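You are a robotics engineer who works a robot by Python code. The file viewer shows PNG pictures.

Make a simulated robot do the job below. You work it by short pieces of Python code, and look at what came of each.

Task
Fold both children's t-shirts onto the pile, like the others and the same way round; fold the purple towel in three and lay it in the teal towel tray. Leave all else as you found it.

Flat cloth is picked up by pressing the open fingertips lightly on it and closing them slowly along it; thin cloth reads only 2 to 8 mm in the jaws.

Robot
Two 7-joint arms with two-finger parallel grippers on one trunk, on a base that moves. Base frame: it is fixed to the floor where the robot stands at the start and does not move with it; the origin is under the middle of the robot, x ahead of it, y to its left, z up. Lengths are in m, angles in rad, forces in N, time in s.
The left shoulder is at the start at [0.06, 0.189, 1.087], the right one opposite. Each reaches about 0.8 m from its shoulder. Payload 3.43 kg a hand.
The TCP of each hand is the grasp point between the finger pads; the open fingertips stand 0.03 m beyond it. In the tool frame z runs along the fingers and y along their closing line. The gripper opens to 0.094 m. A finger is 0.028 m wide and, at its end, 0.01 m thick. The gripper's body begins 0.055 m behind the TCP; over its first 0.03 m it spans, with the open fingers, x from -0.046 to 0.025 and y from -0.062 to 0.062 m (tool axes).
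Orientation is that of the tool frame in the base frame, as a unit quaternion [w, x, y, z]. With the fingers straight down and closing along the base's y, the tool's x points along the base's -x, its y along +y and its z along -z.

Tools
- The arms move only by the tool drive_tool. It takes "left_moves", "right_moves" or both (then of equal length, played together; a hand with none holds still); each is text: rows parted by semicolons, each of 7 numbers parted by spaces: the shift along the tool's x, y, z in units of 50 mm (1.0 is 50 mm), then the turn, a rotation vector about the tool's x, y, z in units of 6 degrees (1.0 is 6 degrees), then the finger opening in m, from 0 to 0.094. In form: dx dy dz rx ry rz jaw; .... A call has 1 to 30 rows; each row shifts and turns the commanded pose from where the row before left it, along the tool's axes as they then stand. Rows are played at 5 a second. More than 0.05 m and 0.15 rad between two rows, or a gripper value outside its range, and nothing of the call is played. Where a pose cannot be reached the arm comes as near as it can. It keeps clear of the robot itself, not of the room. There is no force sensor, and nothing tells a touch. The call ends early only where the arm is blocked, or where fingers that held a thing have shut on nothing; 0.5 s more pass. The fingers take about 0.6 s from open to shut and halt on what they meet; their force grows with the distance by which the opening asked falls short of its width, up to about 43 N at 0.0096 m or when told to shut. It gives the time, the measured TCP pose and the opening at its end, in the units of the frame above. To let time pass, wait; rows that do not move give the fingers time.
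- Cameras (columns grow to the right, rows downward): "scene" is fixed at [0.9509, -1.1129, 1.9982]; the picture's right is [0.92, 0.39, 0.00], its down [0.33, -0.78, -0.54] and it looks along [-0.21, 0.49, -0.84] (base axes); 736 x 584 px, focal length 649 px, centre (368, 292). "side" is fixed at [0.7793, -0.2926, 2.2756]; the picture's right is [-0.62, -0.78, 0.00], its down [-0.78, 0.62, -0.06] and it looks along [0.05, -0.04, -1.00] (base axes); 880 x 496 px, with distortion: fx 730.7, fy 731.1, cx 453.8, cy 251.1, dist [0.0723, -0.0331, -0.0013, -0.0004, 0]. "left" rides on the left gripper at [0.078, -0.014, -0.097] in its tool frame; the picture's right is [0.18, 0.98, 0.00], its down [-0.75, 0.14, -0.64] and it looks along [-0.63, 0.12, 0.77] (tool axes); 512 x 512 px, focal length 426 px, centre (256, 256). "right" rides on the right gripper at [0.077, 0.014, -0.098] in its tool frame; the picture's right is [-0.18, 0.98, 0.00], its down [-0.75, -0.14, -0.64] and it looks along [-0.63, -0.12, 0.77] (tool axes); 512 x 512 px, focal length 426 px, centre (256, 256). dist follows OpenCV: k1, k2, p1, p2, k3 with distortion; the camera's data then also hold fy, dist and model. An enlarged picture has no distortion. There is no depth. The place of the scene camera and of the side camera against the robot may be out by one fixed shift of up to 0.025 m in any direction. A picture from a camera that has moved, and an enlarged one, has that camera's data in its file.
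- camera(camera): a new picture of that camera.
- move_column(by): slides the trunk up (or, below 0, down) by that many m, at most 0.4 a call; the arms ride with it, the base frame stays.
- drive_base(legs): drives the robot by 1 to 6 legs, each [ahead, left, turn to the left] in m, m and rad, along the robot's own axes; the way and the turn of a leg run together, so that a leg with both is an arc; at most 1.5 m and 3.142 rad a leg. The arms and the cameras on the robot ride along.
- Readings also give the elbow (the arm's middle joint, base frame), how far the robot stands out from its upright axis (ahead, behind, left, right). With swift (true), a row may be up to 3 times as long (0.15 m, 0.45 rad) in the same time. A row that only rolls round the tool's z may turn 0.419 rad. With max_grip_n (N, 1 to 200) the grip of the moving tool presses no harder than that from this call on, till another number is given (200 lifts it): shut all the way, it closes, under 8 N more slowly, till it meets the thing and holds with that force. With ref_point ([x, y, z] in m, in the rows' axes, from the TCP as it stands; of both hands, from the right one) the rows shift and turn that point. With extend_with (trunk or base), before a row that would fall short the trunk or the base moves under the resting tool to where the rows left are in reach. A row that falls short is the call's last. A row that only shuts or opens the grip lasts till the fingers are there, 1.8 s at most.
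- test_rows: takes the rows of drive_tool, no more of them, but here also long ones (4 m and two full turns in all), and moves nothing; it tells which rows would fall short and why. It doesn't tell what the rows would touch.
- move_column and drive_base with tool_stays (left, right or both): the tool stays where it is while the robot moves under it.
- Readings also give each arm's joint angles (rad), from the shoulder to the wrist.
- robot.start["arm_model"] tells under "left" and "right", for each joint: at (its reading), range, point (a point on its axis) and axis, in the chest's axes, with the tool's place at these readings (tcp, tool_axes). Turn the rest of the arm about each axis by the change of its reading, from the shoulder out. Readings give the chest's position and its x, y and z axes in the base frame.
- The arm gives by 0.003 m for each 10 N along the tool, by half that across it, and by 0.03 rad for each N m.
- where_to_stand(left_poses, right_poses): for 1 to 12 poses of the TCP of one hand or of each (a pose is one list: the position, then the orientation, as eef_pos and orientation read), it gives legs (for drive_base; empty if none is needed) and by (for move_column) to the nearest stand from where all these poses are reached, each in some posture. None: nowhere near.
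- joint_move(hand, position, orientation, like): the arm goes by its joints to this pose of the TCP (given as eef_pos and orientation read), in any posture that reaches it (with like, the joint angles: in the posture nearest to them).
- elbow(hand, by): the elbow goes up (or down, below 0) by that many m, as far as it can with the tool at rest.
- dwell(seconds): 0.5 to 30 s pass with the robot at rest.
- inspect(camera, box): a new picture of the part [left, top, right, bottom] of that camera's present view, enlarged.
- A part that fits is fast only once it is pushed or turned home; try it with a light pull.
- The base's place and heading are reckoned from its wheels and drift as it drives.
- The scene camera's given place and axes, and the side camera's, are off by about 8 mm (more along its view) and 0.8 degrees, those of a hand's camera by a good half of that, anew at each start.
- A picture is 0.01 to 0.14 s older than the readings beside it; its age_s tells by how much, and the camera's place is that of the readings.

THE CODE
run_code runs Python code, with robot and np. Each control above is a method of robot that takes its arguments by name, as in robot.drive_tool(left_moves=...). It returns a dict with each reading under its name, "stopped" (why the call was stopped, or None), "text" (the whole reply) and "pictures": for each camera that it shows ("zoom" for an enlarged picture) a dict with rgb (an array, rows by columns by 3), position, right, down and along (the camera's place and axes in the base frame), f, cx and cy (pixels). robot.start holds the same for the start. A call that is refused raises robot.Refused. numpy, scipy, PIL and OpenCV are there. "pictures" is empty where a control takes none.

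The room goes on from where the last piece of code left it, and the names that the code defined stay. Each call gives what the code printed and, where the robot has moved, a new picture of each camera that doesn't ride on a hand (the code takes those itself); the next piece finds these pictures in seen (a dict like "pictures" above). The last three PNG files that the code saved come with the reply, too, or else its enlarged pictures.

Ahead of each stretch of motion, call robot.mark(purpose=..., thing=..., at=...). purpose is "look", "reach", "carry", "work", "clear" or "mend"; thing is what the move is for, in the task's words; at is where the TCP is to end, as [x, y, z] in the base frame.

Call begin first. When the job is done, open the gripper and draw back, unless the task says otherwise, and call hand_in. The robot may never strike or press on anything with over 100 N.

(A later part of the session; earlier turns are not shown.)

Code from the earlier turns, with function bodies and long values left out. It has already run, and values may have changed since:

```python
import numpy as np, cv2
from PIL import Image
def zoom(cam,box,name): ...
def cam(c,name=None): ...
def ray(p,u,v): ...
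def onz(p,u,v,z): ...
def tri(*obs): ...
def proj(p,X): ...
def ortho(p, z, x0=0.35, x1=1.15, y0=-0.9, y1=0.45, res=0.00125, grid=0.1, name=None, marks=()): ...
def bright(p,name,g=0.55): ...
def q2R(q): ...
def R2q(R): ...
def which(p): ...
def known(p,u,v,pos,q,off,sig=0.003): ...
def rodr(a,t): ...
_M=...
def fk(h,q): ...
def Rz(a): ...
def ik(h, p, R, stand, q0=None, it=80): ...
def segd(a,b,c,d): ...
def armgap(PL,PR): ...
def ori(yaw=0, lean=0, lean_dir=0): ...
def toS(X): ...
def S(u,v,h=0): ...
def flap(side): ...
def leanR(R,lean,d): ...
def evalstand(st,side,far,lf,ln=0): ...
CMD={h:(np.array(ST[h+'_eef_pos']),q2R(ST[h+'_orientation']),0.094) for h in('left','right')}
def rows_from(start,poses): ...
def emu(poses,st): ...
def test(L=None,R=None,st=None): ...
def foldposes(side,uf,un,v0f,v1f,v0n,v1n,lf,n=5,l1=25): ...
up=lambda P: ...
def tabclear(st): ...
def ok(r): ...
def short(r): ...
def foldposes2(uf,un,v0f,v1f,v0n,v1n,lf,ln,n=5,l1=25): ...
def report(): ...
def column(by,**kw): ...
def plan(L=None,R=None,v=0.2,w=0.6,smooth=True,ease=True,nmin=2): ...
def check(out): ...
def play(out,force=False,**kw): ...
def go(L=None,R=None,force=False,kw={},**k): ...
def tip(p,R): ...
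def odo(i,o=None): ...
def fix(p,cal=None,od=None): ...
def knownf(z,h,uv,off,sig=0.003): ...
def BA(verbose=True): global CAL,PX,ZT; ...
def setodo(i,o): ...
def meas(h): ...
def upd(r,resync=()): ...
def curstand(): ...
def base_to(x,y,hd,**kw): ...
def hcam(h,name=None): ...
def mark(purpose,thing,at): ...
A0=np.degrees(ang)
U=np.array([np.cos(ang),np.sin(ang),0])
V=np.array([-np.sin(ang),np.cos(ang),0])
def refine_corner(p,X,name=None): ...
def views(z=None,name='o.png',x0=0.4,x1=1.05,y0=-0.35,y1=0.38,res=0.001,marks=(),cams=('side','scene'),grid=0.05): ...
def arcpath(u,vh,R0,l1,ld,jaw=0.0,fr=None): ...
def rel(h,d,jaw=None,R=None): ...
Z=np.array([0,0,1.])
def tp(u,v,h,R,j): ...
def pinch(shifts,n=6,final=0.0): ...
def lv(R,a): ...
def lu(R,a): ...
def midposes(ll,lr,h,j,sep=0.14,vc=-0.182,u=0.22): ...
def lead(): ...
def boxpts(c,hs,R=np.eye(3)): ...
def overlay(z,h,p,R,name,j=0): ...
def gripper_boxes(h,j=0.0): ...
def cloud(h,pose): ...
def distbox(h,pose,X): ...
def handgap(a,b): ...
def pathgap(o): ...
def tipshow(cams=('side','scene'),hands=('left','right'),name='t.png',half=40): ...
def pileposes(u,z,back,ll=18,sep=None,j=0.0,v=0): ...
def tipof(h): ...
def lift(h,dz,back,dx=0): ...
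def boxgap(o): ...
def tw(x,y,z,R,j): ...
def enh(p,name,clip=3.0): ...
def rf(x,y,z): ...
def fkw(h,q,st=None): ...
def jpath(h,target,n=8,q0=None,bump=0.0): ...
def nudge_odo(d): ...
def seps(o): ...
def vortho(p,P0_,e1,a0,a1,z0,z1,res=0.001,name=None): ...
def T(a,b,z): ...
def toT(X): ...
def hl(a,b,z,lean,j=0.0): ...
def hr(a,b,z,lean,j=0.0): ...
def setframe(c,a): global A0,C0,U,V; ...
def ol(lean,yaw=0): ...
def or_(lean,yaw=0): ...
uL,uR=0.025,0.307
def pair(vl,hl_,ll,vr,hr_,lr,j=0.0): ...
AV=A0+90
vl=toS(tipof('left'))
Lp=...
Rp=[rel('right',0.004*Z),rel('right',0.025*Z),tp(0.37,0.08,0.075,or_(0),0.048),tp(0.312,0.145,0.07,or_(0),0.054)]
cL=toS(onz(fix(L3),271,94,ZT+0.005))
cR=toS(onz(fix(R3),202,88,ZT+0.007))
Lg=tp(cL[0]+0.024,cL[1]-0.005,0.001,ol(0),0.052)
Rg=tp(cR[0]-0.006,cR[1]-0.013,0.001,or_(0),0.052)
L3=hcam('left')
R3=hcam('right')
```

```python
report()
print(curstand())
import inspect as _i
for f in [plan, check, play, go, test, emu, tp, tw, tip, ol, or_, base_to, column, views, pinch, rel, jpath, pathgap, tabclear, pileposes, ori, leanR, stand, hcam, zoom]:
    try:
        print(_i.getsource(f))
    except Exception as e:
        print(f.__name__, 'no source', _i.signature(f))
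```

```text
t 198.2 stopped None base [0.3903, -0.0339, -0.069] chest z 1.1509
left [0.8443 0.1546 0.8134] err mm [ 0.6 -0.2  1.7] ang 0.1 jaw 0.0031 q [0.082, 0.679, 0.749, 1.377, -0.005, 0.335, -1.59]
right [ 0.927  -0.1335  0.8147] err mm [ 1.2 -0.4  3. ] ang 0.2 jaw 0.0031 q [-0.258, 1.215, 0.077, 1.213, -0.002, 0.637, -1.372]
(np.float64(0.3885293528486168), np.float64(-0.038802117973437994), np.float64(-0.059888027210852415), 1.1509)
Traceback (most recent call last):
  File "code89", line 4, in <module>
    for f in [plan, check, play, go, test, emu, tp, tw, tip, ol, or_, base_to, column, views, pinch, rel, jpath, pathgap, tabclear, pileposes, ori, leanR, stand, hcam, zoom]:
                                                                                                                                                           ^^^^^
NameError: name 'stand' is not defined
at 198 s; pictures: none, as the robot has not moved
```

```python
import inspect as _i, types
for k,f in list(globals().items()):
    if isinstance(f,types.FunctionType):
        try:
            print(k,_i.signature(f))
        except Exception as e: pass
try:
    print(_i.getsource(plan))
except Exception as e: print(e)
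views(0.79,0.40,1.10,-0.85,0.45,0.0015)
```

```text
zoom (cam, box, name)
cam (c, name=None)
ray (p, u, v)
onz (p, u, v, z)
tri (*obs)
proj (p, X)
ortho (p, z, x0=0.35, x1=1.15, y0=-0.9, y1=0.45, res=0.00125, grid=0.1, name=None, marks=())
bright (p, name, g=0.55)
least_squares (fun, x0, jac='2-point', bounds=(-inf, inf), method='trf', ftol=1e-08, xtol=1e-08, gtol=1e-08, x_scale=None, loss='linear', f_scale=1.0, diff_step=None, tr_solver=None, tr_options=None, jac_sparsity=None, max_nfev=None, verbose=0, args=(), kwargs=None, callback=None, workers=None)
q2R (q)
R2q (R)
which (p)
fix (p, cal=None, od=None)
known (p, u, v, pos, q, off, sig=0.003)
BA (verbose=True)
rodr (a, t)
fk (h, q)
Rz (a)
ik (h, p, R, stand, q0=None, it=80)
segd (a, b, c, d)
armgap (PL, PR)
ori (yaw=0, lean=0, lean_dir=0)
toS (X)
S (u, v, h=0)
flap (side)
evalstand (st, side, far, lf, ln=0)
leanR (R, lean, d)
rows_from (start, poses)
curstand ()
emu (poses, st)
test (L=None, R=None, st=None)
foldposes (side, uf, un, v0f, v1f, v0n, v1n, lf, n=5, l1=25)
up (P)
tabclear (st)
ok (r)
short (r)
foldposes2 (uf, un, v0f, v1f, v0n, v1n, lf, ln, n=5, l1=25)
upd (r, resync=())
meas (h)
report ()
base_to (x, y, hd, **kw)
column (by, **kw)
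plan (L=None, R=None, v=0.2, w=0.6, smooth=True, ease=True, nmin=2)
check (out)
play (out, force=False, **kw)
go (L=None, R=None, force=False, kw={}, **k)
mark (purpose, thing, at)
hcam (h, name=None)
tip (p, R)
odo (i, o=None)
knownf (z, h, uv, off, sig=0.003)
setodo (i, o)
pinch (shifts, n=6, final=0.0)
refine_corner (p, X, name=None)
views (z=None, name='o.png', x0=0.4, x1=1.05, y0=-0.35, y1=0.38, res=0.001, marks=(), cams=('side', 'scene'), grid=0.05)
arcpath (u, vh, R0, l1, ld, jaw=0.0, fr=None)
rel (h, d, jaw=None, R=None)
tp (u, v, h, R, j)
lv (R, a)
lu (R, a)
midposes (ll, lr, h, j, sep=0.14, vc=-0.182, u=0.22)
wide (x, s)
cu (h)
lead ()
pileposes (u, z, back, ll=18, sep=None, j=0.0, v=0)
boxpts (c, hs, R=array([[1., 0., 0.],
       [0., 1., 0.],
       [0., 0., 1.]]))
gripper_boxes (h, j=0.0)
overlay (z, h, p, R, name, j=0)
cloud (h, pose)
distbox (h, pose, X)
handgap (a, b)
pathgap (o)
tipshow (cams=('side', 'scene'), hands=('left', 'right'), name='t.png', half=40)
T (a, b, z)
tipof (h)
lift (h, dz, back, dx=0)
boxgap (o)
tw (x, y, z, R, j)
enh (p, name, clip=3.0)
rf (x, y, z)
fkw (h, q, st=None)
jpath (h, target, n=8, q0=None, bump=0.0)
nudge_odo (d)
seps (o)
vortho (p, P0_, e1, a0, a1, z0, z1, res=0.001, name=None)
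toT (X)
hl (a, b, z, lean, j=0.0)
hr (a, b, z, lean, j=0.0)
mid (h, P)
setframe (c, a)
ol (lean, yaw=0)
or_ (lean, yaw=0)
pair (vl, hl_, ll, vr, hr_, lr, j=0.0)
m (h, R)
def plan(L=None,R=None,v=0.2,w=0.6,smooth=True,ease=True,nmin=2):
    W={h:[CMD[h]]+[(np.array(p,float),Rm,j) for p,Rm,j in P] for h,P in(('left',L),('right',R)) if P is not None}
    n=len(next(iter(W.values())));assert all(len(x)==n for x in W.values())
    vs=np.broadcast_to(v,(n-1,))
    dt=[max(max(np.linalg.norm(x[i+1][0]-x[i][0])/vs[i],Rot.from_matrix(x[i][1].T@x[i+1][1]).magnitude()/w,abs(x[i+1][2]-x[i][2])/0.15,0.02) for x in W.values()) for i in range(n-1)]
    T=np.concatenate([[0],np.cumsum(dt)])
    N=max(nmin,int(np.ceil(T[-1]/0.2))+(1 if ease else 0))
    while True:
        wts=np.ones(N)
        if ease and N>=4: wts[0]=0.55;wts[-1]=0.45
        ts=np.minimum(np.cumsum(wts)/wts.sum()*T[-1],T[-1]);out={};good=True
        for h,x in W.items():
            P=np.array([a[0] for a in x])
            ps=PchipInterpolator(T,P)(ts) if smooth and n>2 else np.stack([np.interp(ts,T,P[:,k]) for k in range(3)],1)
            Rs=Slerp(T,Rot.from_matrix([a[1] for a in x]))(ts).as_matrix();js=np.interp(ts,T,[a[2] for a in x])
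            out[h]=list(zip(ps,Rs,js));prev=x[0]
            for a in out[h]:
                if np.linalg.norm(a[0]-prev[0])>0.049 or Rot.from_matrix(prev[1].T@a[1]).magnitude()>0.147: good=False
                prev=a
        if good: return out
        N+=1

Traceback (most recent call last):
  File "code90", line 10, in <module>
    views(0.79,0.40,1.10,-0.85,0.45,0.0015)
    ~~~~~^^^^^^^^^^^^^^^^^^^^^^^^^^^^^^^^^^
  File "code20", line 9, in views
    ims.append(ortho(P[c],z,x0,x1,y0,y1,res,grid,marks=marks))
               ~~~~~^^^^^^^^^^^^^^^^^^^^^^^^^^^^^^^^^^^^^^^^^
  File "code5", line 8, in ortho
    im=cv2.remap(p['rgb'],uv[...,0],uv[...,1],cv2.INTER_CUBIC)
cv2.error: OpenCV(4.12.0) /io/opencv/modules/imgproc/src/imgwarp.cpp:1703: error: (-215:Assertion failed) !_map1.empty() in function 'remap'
at 198 s; pictures: 1143_zoom.png
```

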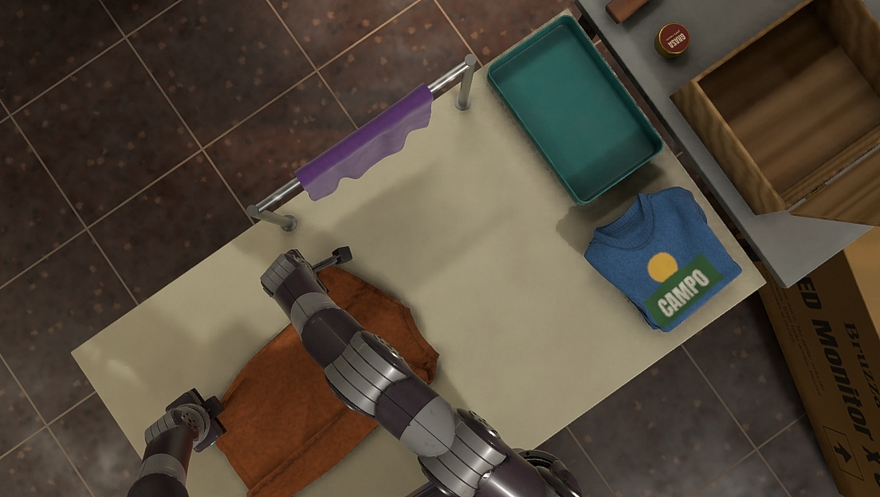

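```python
_=views(z=0.79,x0=0.40,x1=1.10,y0=-0.85,y1=0.45,res=0.0015)
```

```text
at 198 s; pictures: o.png
```

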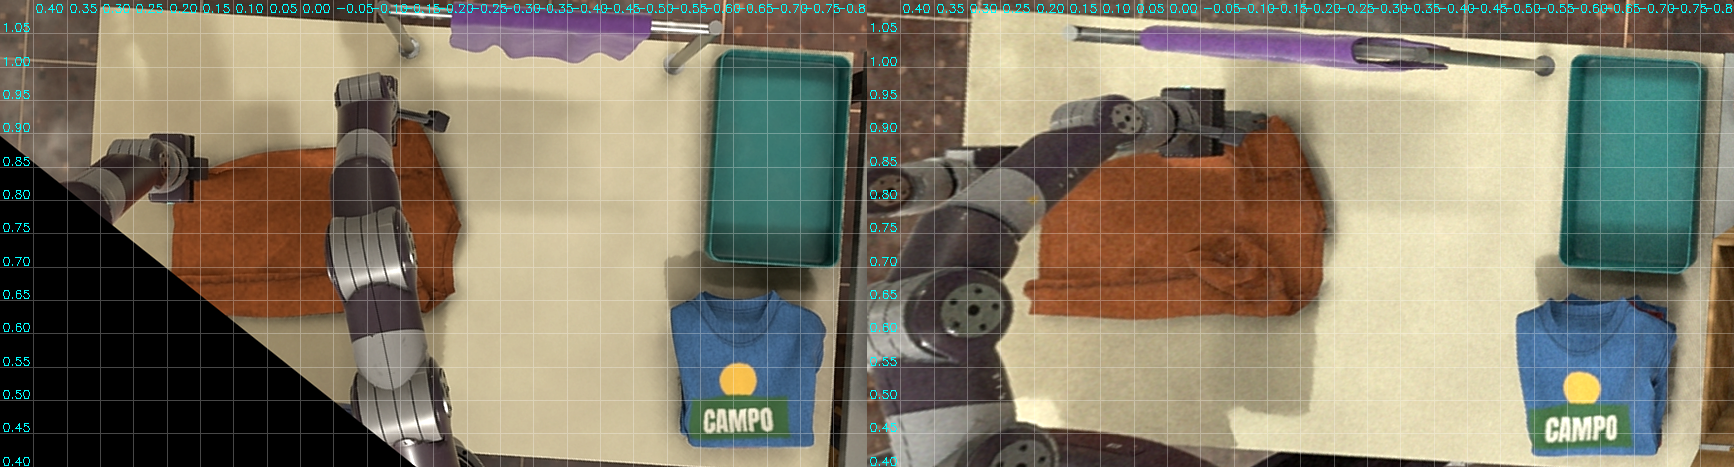

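```python
print(uL,uR,AV,A0,U,V)
print(toS(tipof('left')),toS(tipof('right')))
```

```text
0.025 0.307 -0.29999999999999716 -90.3 [-0.0052 -1.      0.    ] [ 1.     -0.0052  0.    ]
[0.0346 0.1298] [0.322  0.2136]
at 198 s; pictures: none, as the robot has not moved
```

```python
P=views(z=0.785,x0=0.55,x1=1.0,y0=-0.32,y1=0.30,res=0.0008)
pl=hcam('left','hl.png');pr=hcam('right','hr.png')
Image.fromarray(np.hstack([np.array(Image.open('hl.png')),np.array(Image.open('hr.png'))])).save('h.png')
import os
os.remove('hl.png');os.remove('hr.png')
```

```text
at 198 s; pictures: o.png, h.png
```

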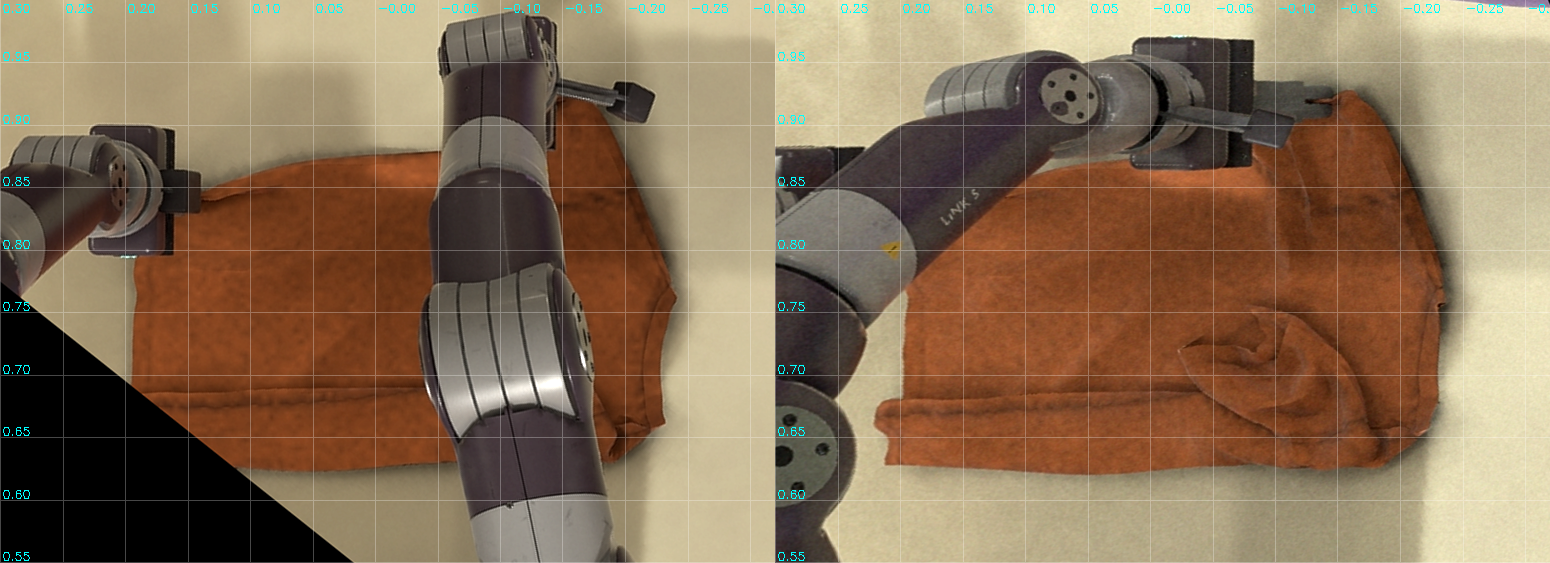

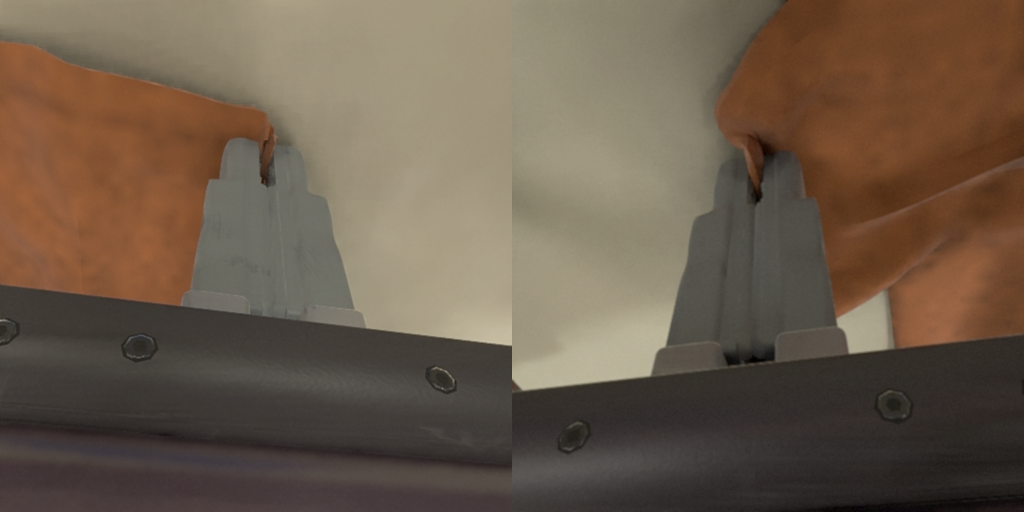

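```python
uL,uR=0.0346,0.322
def ofold(l1,r1,cv=0.087):
    L=[];R=[]
    for a,f in zip([25,55,90,125,150,166],[0.1,0.3,0.55,0.8,0.95,1]):
        t=np.radians(a)
        rl=0.130-cv;rr=0.2136-cv
        L.append(tp(uL,cv+rl*np.cos(t),0.004+0.008*f+0.85*rl*np.sin(t),ol(l1*f),0.0))
        R.append(tp(uR,cv+rr*np.cos(t),0.004+0.88*rr*np.sin(t),or_(r1*f),0.0))
    return L,R
for l1,r1 in((25,0),(25,15),(25,25)):
    L,R=ofold(l1,r1)
    print(l1,r1,short(test(L,R)))
st=(0.30,-0.06,np.radians(-4),1.151)
L,R=ofold(30,30)
print(short(test(L[2:],R[2:],st)))
for a,b in zip(L,R):print(np.round(a[0],3),np.round(b[0],3))
```

```text
25 0 OK
25 15 OK
25 25 r 6 the arm would meet the robot's body; short by 0.007 m and 0.
l 3, 4 joint 3 at its end (1 is at the shoulder
[0.838 0.155 0.831] [ 0.912 -0.133  0.862]
[0.821 0.155 0.847] [ 0.867 -0.133  0.906]
[0.792 0.155 0.854] [ 0.791 -0.132  0.925]
[0.764 0.155 0.848] [ 0.714 -0.132  0.903]
[0.749 0.155 0.837] [ 0.675 -0.132  0.867]
[0.744 0.155 0.828] [ 0.661 -0.132  0.838]
at 198 s; pictures: scene, side
```

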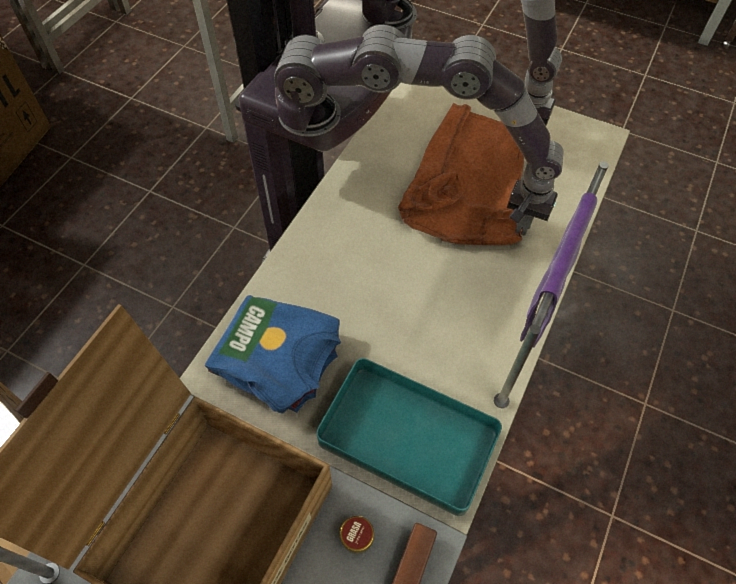

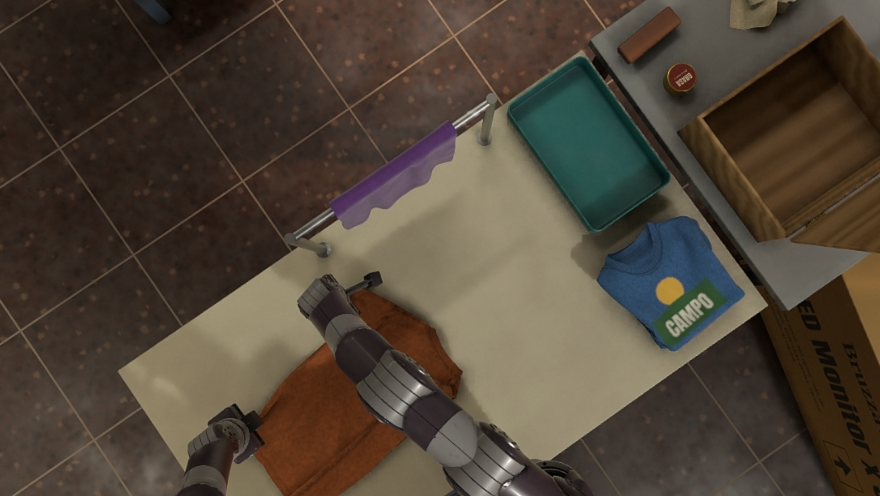

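```python
L,R=ofold(28,16)
print(short(test(L,R)))
mark('work','orange t-shirt: fold the second side in',R[-1][0])
go(L[:4],R[:4],v=0.13)
report()
P=views(z=0.79,x0=0.55,x1=1.0,y0=-0.32,y1=0.30,res=0.0008)
def hh(name='h.png'):
    out={};ims=[]
    for h in('left','right'):
        p=hcam(h);out[h]=p;ims.append((255*(p['rgb']/255.)**0.75).astype(np.uint8))
    Image.fromarray(np.hstack(ims)).save(name);return out
H=hh()
```

```text
OK
t 201.9 stopped None base [0.3904, -0.0339, -0.069] chest z 1.1538
left [0.7654 0.155  0.8491] err mm [ 0.7 -0.1  0.3] ang 0.3 jaw 0.0029 q [0.105, 0.283, 1.044, 1.866, -0.052, -0.442, -1.566]
right [ 0.7206 -0.1323  0.9047] err mm [ 0.5 -0.2 -0.5] ang 0.4 jaw 0.0031 q [-0.452, -0.056, 1.148, 1.758, -0.775, 0.124, -0.415]
at 202 s; pictures: scene, side, o.png, h.png
```

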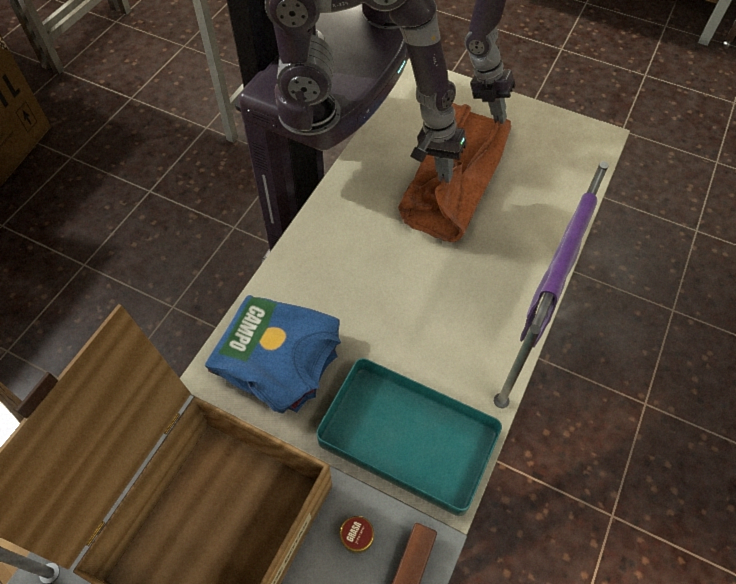

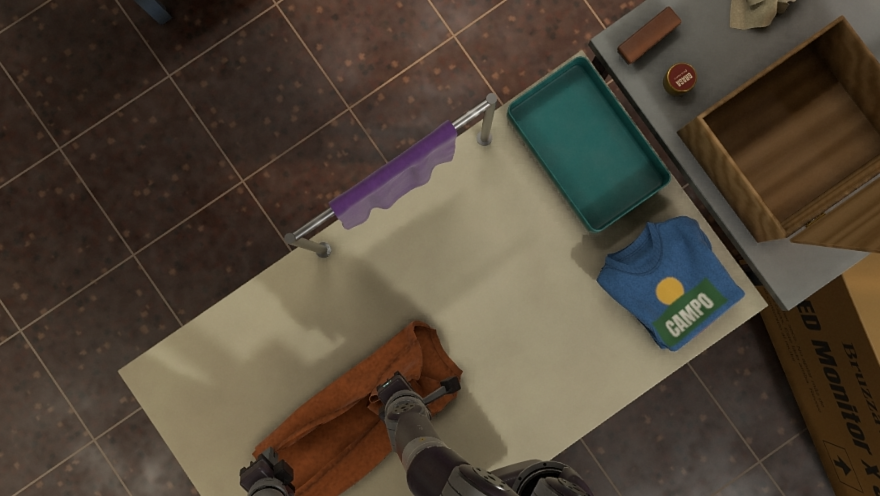

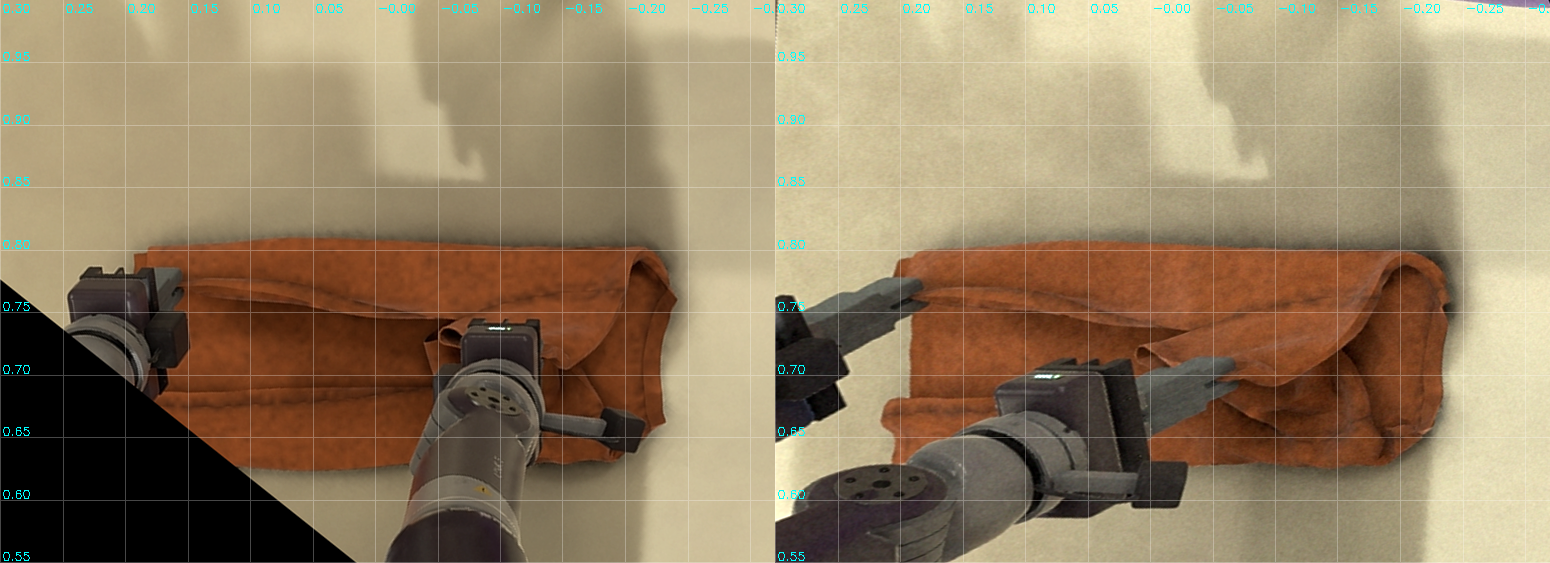

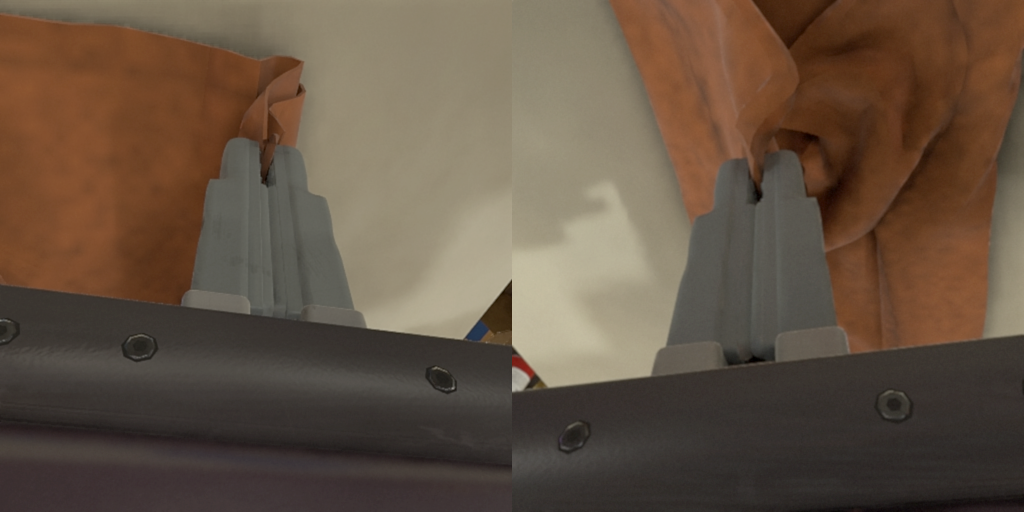

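```python
L2=[L[4],tp(uL,0.042,0.018,ol(28),0.0)]
R2=[R[4],tp(uR,-0.038,0.036,or_(16),0.0)]
print(short(test(L2,R2)))
go(L2,R2,v=0.10)
report()
P=views(z=0.79,x0=0.55,x1=1.0,y0=-0.32,y1=0.30,res=0.0008)
H=hh()
```

```text
OK
t 203.7 stopped None base [0.3904, -0.0339, -0.069] chest z 1.1515
left [0.7428 0.1549 0.8252] err mm [ 1.  -0.3  0. ] ang 0.1 jaw 0.0029 q [0.112, 0.337, 1.164, 1.866, -0.044, -0.716, -1.583]
right [ 0.6662 -0.1319  0.846 ] err mm [ 0.1 -0.1  0.5] ang 0.3 jaw 0.0031 q [-0.578, -0.274, 1.632, 1.614, -2.065, 0.154, 0.998]
at 206 s; pictures: scene, side, o.png, h.png
```

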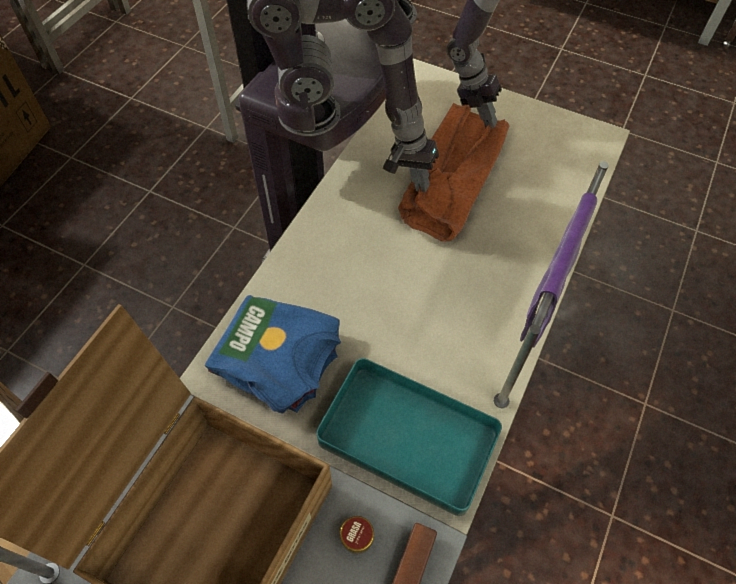

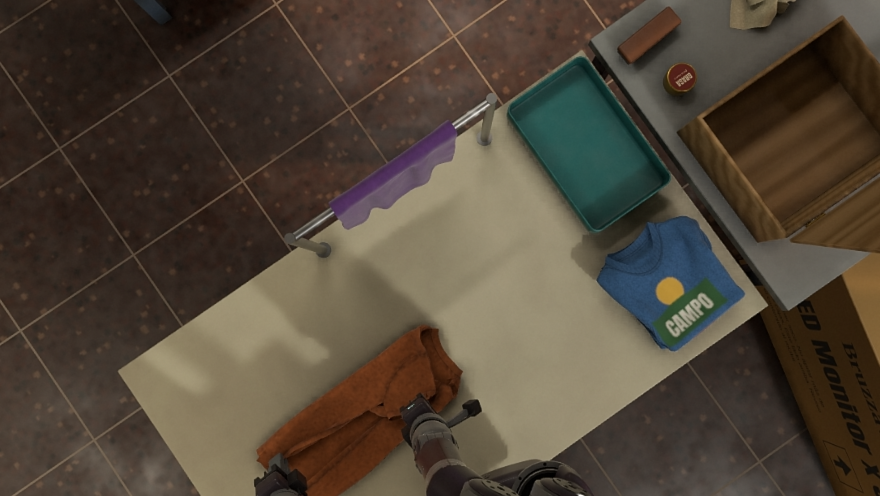

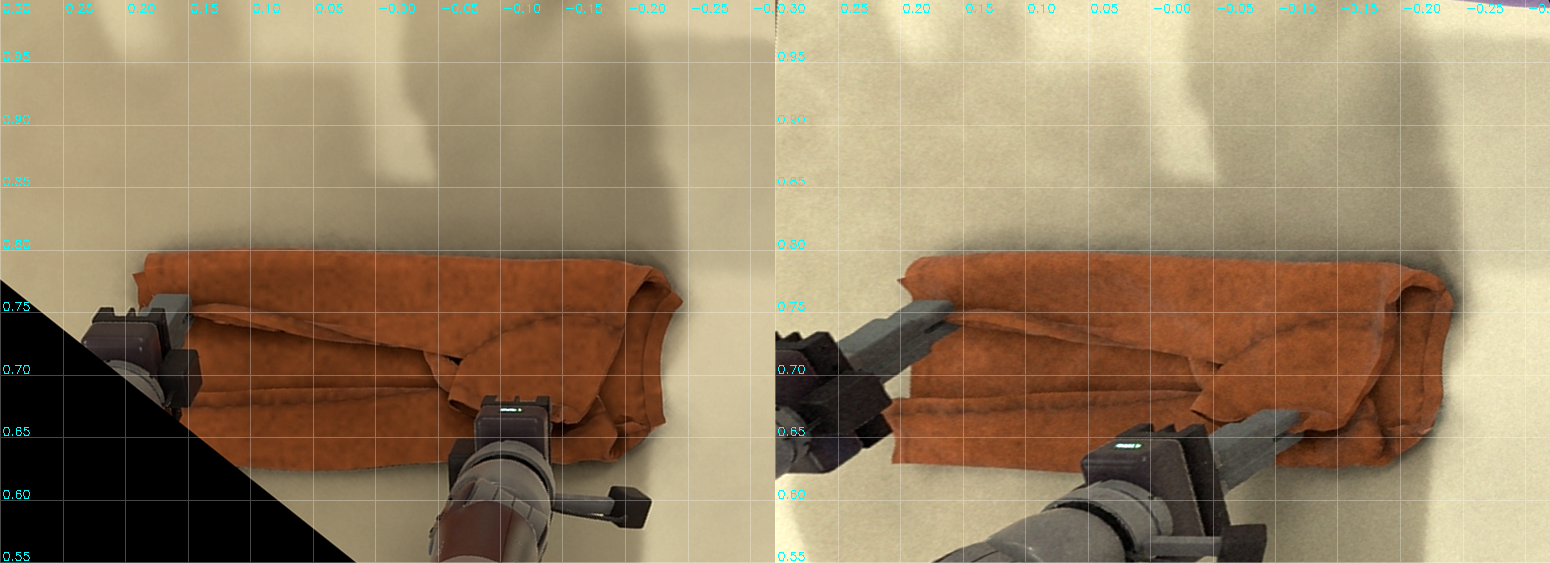

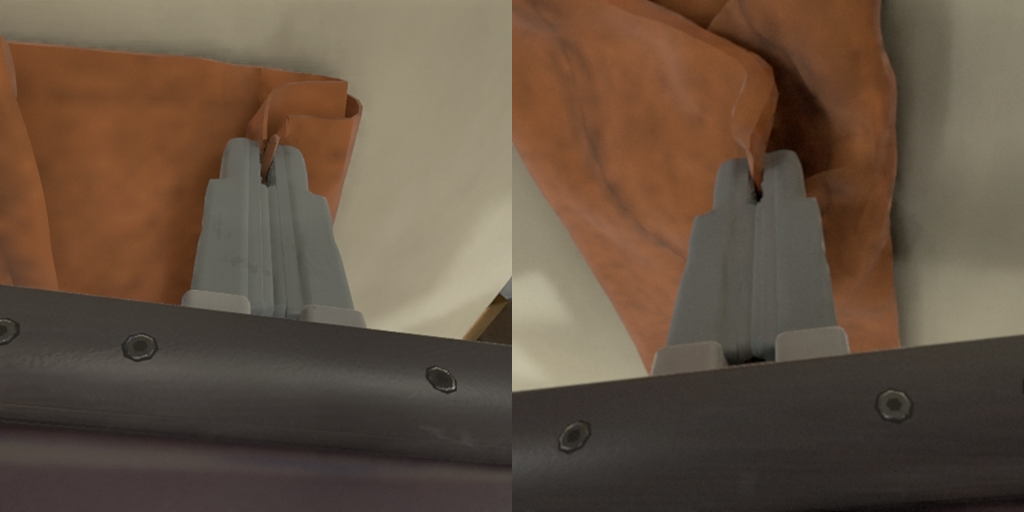

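```python
L3=[tp(uL,0.028,0.024,ol(26),0.030),tp(uL,0.010,0.036,ol(22),0.036),tp(uL,0.005,0.11,ol(10),0.05)]
R3=[tp(uR,-0.052,0.041,or_(12),0.028),tp(uR,-0.066,0.052,or_(7),0.032),tp(uR,-0.055,0.125,or_(3),0.05)]
print(short(test(L3,R3)))
o=plan(L3,R3,v=[0.05,0.08,0.18]);print(len(o['left']),short(check(o)))
```

```text
OK
6 OK
at 210 s; pictures: scene, side
```

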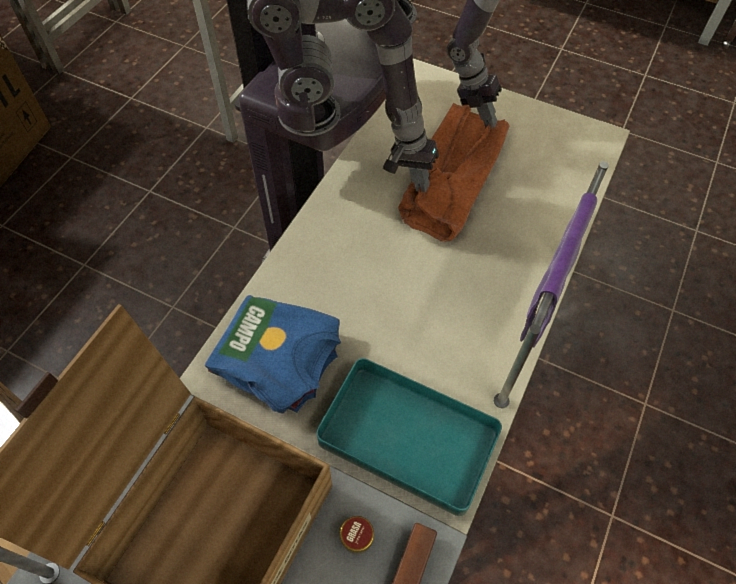

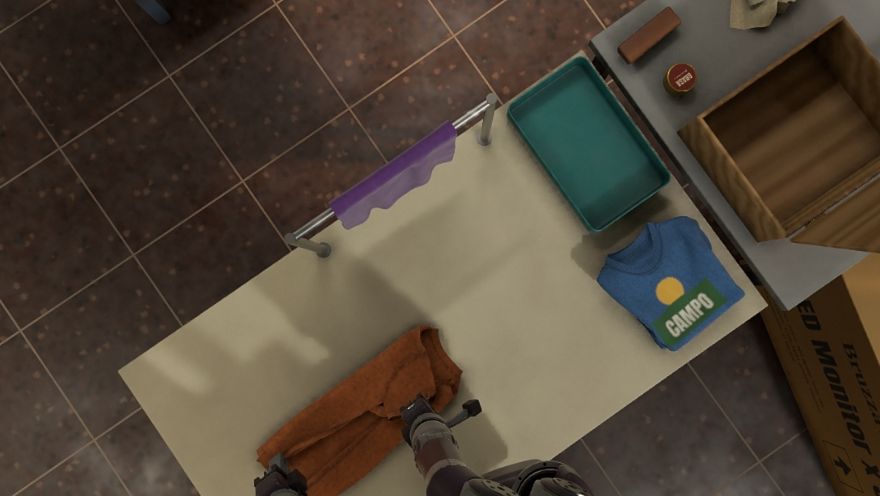

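```python
mark('clear','orange t-shirt',R3[-1][0])
o=plan(L3,R3,v=[0.04,0.06,0.16])
play(o)
report()
P=views(z=0.79,x0=0.55,x1=1.0,y0=-0.32,y1=0.30,res=0.0008)
H=hh()
```

```text
t 212.4 stopped None base [0.3903, -0.0339, -0.069] chest z 1.1515
left [0.714  0.1552 0.9198] err mm [ 0.4 -0.2 -0.4] ang 0.2 jaw 0.0504 q [0.101, 0.072, 0.789, 2.169, -0.115, -0.063, -1.496]
right [ 0.6557 -0.1319  0.9358] err mm [-0.1 -0.2  0.1] ang 0.2 jaw 0.0494 q [-0.501, 0.454, 0.115, 2.531, -1.854, 0.023, 0.723]
at 212 s; pictures: scene, side, o.png, h.png
```

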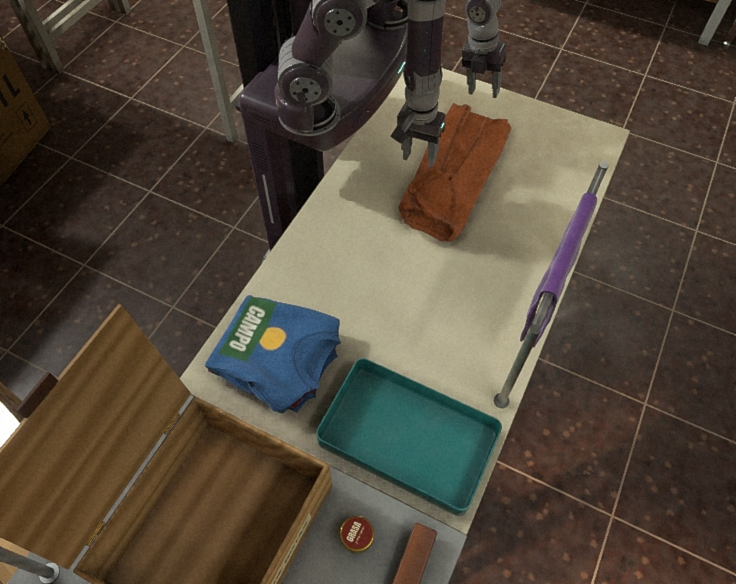

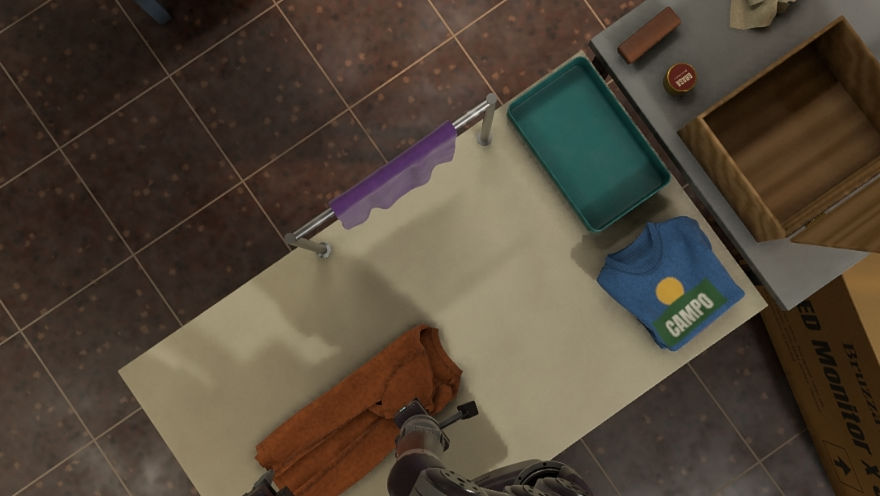

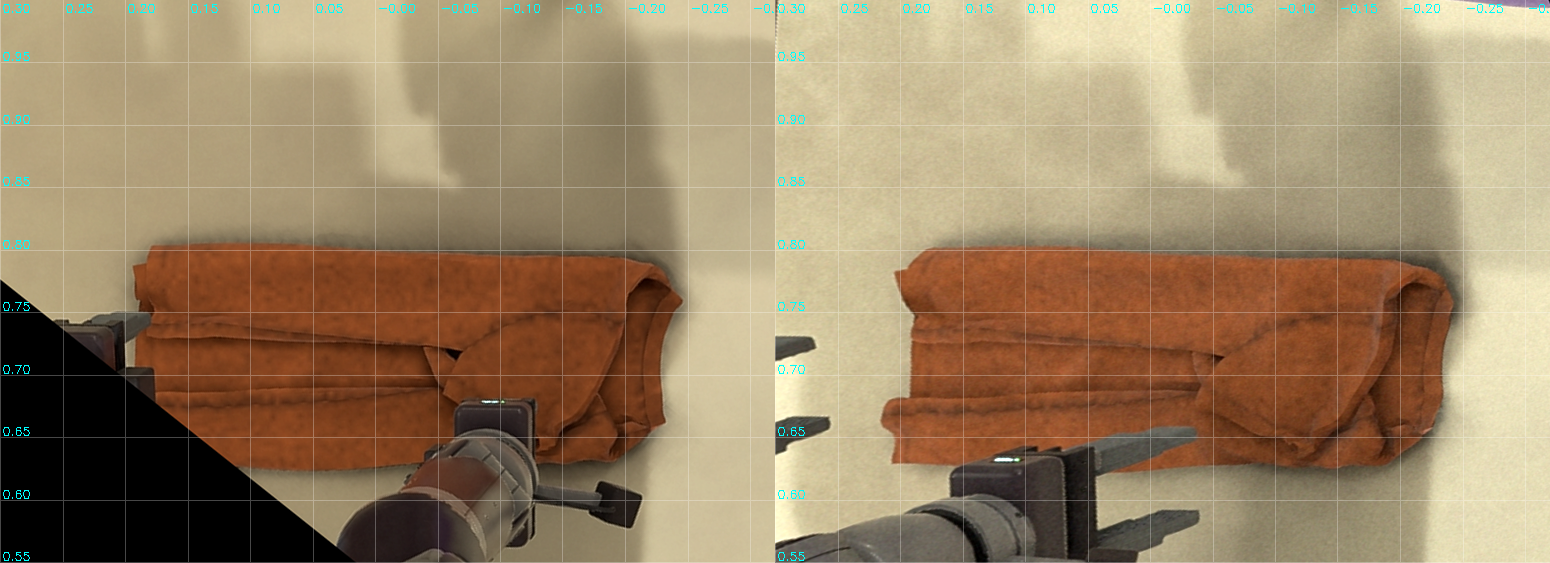

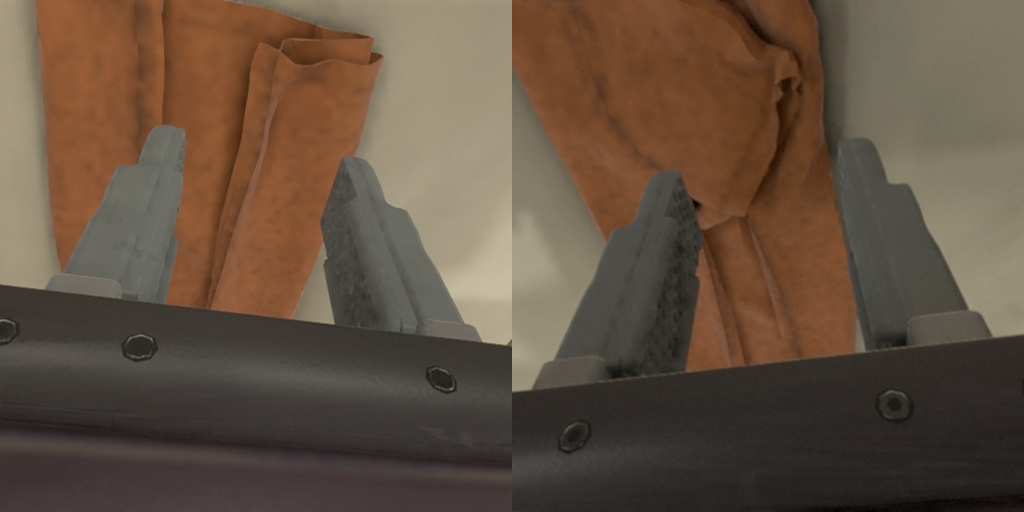

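```python
print(np.round(_M['left']['rng'],2).tolist());print(np.round(_M['right']['rng'],2).tolist())
def fa(y,h,ly,j,yr=180,ll=0,lr=0,xl=0.648,xr=0.778):
    Rl=leanR(ori(0,ll,0),ly,90);Rr=leanR(ori(yr,lr,180),ly,90)
    return tw(xl,y,ZT+h,Rl,j),tw(xr,y,ZT+h,Rr,j)
for yr,ll,lr in((180,0,0),(180,5,5),(180,10,0),(0,18,0),(0,10,10),(0,12,12)):
    print(yr,ll,lr,round(handgap(*fa(-0.2,0,0,0.07,yr,ll,lr)),3))
import time
t0=time.time()
res=[]
for hd in (30,40,50,60):
  for bx in (0.27,0.30,0.33,0.36):
    for by in (-0.25,-0.31,-0.37,-0.43):
      st=(bx,by,np.radians(hd),1.151);g=tabclear(st)
      if min(g)<0.025: continue
      e=0;gap=9
      for y,h in((-0.21,0.0),(-0.12,0.14)):
        a,b=fa(y,h,0,0.0,180,5,5)
        ql,el,PL=ik('left',a[0],a[1],st,[-0.5,0.6,0.8,1.6,0,0.3,0.0]);qr,er,PR=ik('right',b[0],b[1],st,[0,0.6,0.5,1.6,0,0.4,-2.0])
        e=max(e,el,er);gap=min(gap,armgap(PL,PR))
      res.append((hd,bx,by,round(e,4),round(gap,3),np.round(g,3).tolist()))
for r_ in res:
    if r_[3]<0.001: print(r_)
print(time.time()-t0)
```

```text
[[-2.25, 2.25], [-0.31, 2.71], [-0.45, 1.66], [0.03, 2.57], [-2.86, 2.86], [-2.01, 0.96], [-3.0, 3.0]]
[[-2.25, 2.25], [-0.31, 2.71], [-0.45, 1.66], [0.03, 2.57], [-2.86, 2.86], [-2.01, 0.96], [-3.0, 3.0]]
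180 0 0 0.032
180 5 5 0.051
180 10 0 0.051
0 18 0 0.015
0 10 10 0.025
0 12 12 0.036
(30, 0.27, -0.25, np.float64(0.0003), np.float64(0.027), [0.209, 0.119])
(30, 0.27, -0.31, np.float64(0.0002), np.float64(0.026), [0.162, 0.115])
(30, 0.3, -0.25, np.float64(0.0002), np.float64(0.034), [0.197, 0.089])
(30, 0.3, -0.31, np.float64(0.0001), np.float64(0.033), [0.147, 0.085])
(30, 0.33, -0.25, np.float64(0.0002), np.float64(0.036), [0.184, 0.059])
(30, 0.33, -0.31, np.float64(0.0002), np.float64(0.036), [0.132, 0.055])
(30, 0.33, -0.37, np.float64(0.0003), np.float64(0.036), [0.08, 0.052])
(30, 0.36, -0.25, np.float64(0.0002), np.float64(0.036), [0.169, 0.029])
(30, 0.36, -0.31, np.float64(0.0002), np.float64(0.036), [0.117, 0.025])
(40, 0.27, -0.25, np.float64(0.0001), np.float64(0.032), [0.185, 0.093])
(40, 0.27, -0.31, np.float64(0.0002), np.float64(0.032), [0.139, 0.09])
(40, 0.27, -0.37, np.float64(0.0003), np.float64(0.032), [0.093, 0.086])
(40, 0.3, -0.25, np.float64(0.0002), np.float64(0.036), [0.166, 0.063])
(40, 0.3, -0.31, np.float64(0.0003), np.float64(0.036), [0.12, 0.06])
(40, 0.3, -0.37, np.float64(0.0003), np.float64(0.036), [0.074, 0.056])
(40, 0.33, -0.25, np.float64(0.0002), np.float64(0.036), [0.147, 0.033])
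(40, 0.33, -0.31, np.float64(0.0002), np.float64(0.036), [0.101, 0.03])
(40, 0.33, -0.37, np.float64(0.0002), np.float64(0.036), [0.055, 0.026])
(50, 0.27, -0.25, np.float64(0.0002), np.float64(0.029), [0.147, 0.069])
(50, 0.27, -0.31, np.float64(0.0001), np.float64(0.035), [0.104, 0.066])
(50, 0.27, -0.37, np.float64(0.0002), np.float64(0.035), [0.065, 0.062])
(50, 0.3, -0.25, np.float64(0.0002), np.float64(0.024), [0.13, 0.039])
(50, 0.3, -0.31, np.float64(0.0003), np.float64(0.036), [0.081, 0.036])
(50, 0.3, -0.37, np.float64(0.0003), np.float64(0.036), [0.042, 0.032])
(60, 0.27, -0.25, np.float64(0.0002), np.float64(-0.001), [0.129, 0.047])
(60, 0.27, -0.31, np.float64(0.0003), np.float64(0.033), [0.073, 0.044])
(60, 0.27, -0.37, np.float64(0.0002), np.float64(0.036), [0.027, 0.04])
0.43174099922180176
at 212 s; pictures: none, as the robot has not moved
```

```python
path=[(-0.21,0.0),(-0.175,0.0),(-0.14,0.09),(-0.08,0.14),(-0.01,0.15),(0.06,0.125),(0.11,0.085),(0.138,0.035)]
res=[]
t0=time.time()
for hd in (10,20,30,40):
  for bx in (0.32,0.35,0.38,0.41):
    for by in (-0.08,-0.13,-0.18,-0.23):
     for cz in (1.11,1.15,1.2):
      st=(bx,by,np.radians(hd),cz);g=tabclear(st)
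      if min(g)<0.02: continue
      e=0;gap=9;ql=[-0.8,0.6,0.8,1.6,0,0.3,0.0];qr=[-0.3,0.6,0.5,1.6,0,0.4,-2.5];j7=[]
      for y,h in path:
        a,b=fa(y,h,0,0.0,180,5,5)
        ql,el,PL=ik('left',a[0],a[1],st,ql);qr,er,PR=ik('right',b[0],b[1],st,qr)
        e=max(e,el,er);gap=min(gap,armgap(PL,PR));j7.append(qr[6])
        if e>0.002:break
      if e<0.002: res.append((hd,bx,by,cz,round(float(gap),3),np.round(g,3).tolist(),np.round([min(j7),max(j7)],2).tolist()))
for r_ in res: print(r_)
print(time.time()-t0)
```

```text
(10, 0.38, -0.13, 1.15, 0.017, [0.106, 0.069], [-2.96, -2.26])
(10, 0.38, -0.13, 1.2, 0.011, [0.106, 0.069], [-2.97, -2.26])
(10, 0.41, -0.13, 1.11, 0.023, [0.103, 0.039], [-2.94, -2.22])
(10, 0.41, -0.13, 1.15, 0.015, [0.103, 0.039], [-2.97, -2.22])
(10, 0.41, -0.13, 1.2, -0.042, [0.103, 0.039], [-2.97, -2.22])
(20, 0.35, -0.13, 1.11, 0.021, [0.081, 0.072], [-2.97, -2.28])
(20, 0.35, -0.13, 1.15, 0.022, [0.081, 0.072], [-2.97, -2.28])
(20, 0.35, -0.13, 1.2, 0.017, [0.081, 0.072], [-2.97, -2.28])
(20, 0.38, -0.08, 1.2, -0.011, [0.029, 0.045], [-2.97, -2.35])
(20, 0.38, -0.13, 1.11, 0.017, [0.079, 0.042], [-2.97, -2.25])
(20, 0.38, -0.13, 1.15, 0.017, [0.079, 0.042], [-2.97, -2.25])
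(20, 0.38, -0.13, 1.2, 0.011, [0.079, 0.042], [-2.97, -2.25])
(30, 0.35, -0.08, 1.2, -0.017, [0.023, 0.049], [-2.97, -2.4])
(30, 0.35, -0.18, 1.11, 0.025, [0.115, 0.043], [-2.92, -2.22])
(30, 0.35, -0.18, 1.15, 0.024, [0.115, 0.043], [-2.95, -2.22])
(30, 0.35, -0.18, 1.2, 0.017, [0.115, 0.043], [-2.97, -2.22])
(40, 0.32, -0.13, 1.2, -0.013, [0.117, 0.05], [-2.97, -2.32])
(40, 0.32, -0.18, 1.11, 0.007, [0.15, 0.047], [-2.97, -2.26])
(40, 0.32, -0.18, 1.15, 0.012, [0.15, 0.047], [-2.97, -2.26])
(40, 0.32, -0.18, 1.2, 0.013, [0.15, 0.047], [-2.97, -2.26])
(40, 0.35, -0.13, 1.15, -0.029, [0.094, 0.02], [-2.95, -2.32])
(40, 0.35, -0.13, 1.2, -0.02, [0.094, 0.02], [-2.97, -2.33])
4.8969643115997314
at 212 s; pictures: none, as the robot has not moved
```

```python
def emu_path(st,poses):
    L=emu([p[0] for p in poses],st);R=emu([p[1] for p in poses],st)
    return robot.test_rows(left_moves=rows_from(CMD['left'],L),right_moves=rows_from(CMD['right'],R))
for hd,bx,by in((20,0.35,-0.13),(10,0.38,-0.13),(30,0.35,-0.18),(20,0.36,-0.15)):
    st=(bx,by,np.radians(hd),1.151)
    for ll,lr in((5,5),(8,0)):
        poses=[fa(-0.21,0.09,0,0.07,180,ll,lr)]+[fa(y,h,0,0.0,180,ll,lr) for y,h in path]
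        t0=time.time();r=emu_path(st,poses)
        print(hd,bx,by,ll,lr,short(r),round(time.time()-t0,1))
```

```text
20 0.35 -0.13 5 5 l 1, 2, 3, 4, 5, 6, 7, 8 the arm would meet the robot's body; short by 0.099 m and 0. 0.3
20 0.35 -0.13 8 0 l 1, 2, 3, 4 the arm would meet the robot's body; short by 0.119 m and 0. 0.4
10 0.38 -0.13 5 5 l 1, 2, 3, 4, 5, 6 the arm would meet the robot's body; short by 0.111 m and 0. | r 6 the arm would meet the other arm; short by 0.056 m and 0.0 r 0.8
10 0.38 -0.13 8 0 l 1, 2, 3, 4, 5, 6, 7 the arm would meet the robot's body; short by 0.128 m and 0. | r 6 the arm would meet the other arm; short by 0.028 m and 0.0 r 0.7
30 0.35 -0.18 5 5 l 1, 2, 3, 4, 5, 6, 7, 8, 9 the arm would meet the robot's body; short by 0.106 m and 0. 0.3
30 0.35 -0.18 8 0 l 1, 2, 3, 4, 5, 6, 7, 8 the arm would meet the robot's body; short by 0.12 m and 0.2 0.4
20 0.36 -0.15 5 5 l 1, 2, 3, 4, 5, 6, 7, 8 the arm would meet the robot's body; short by 0.102 m and 0. 0.4
20 0.36 -0.15 8 0 l 1, 2, 3, 4, 5 the arm would meet the robot's body; short by 0.12 m and 0.3 0.5
at 212 s; pictures: scene, side
```

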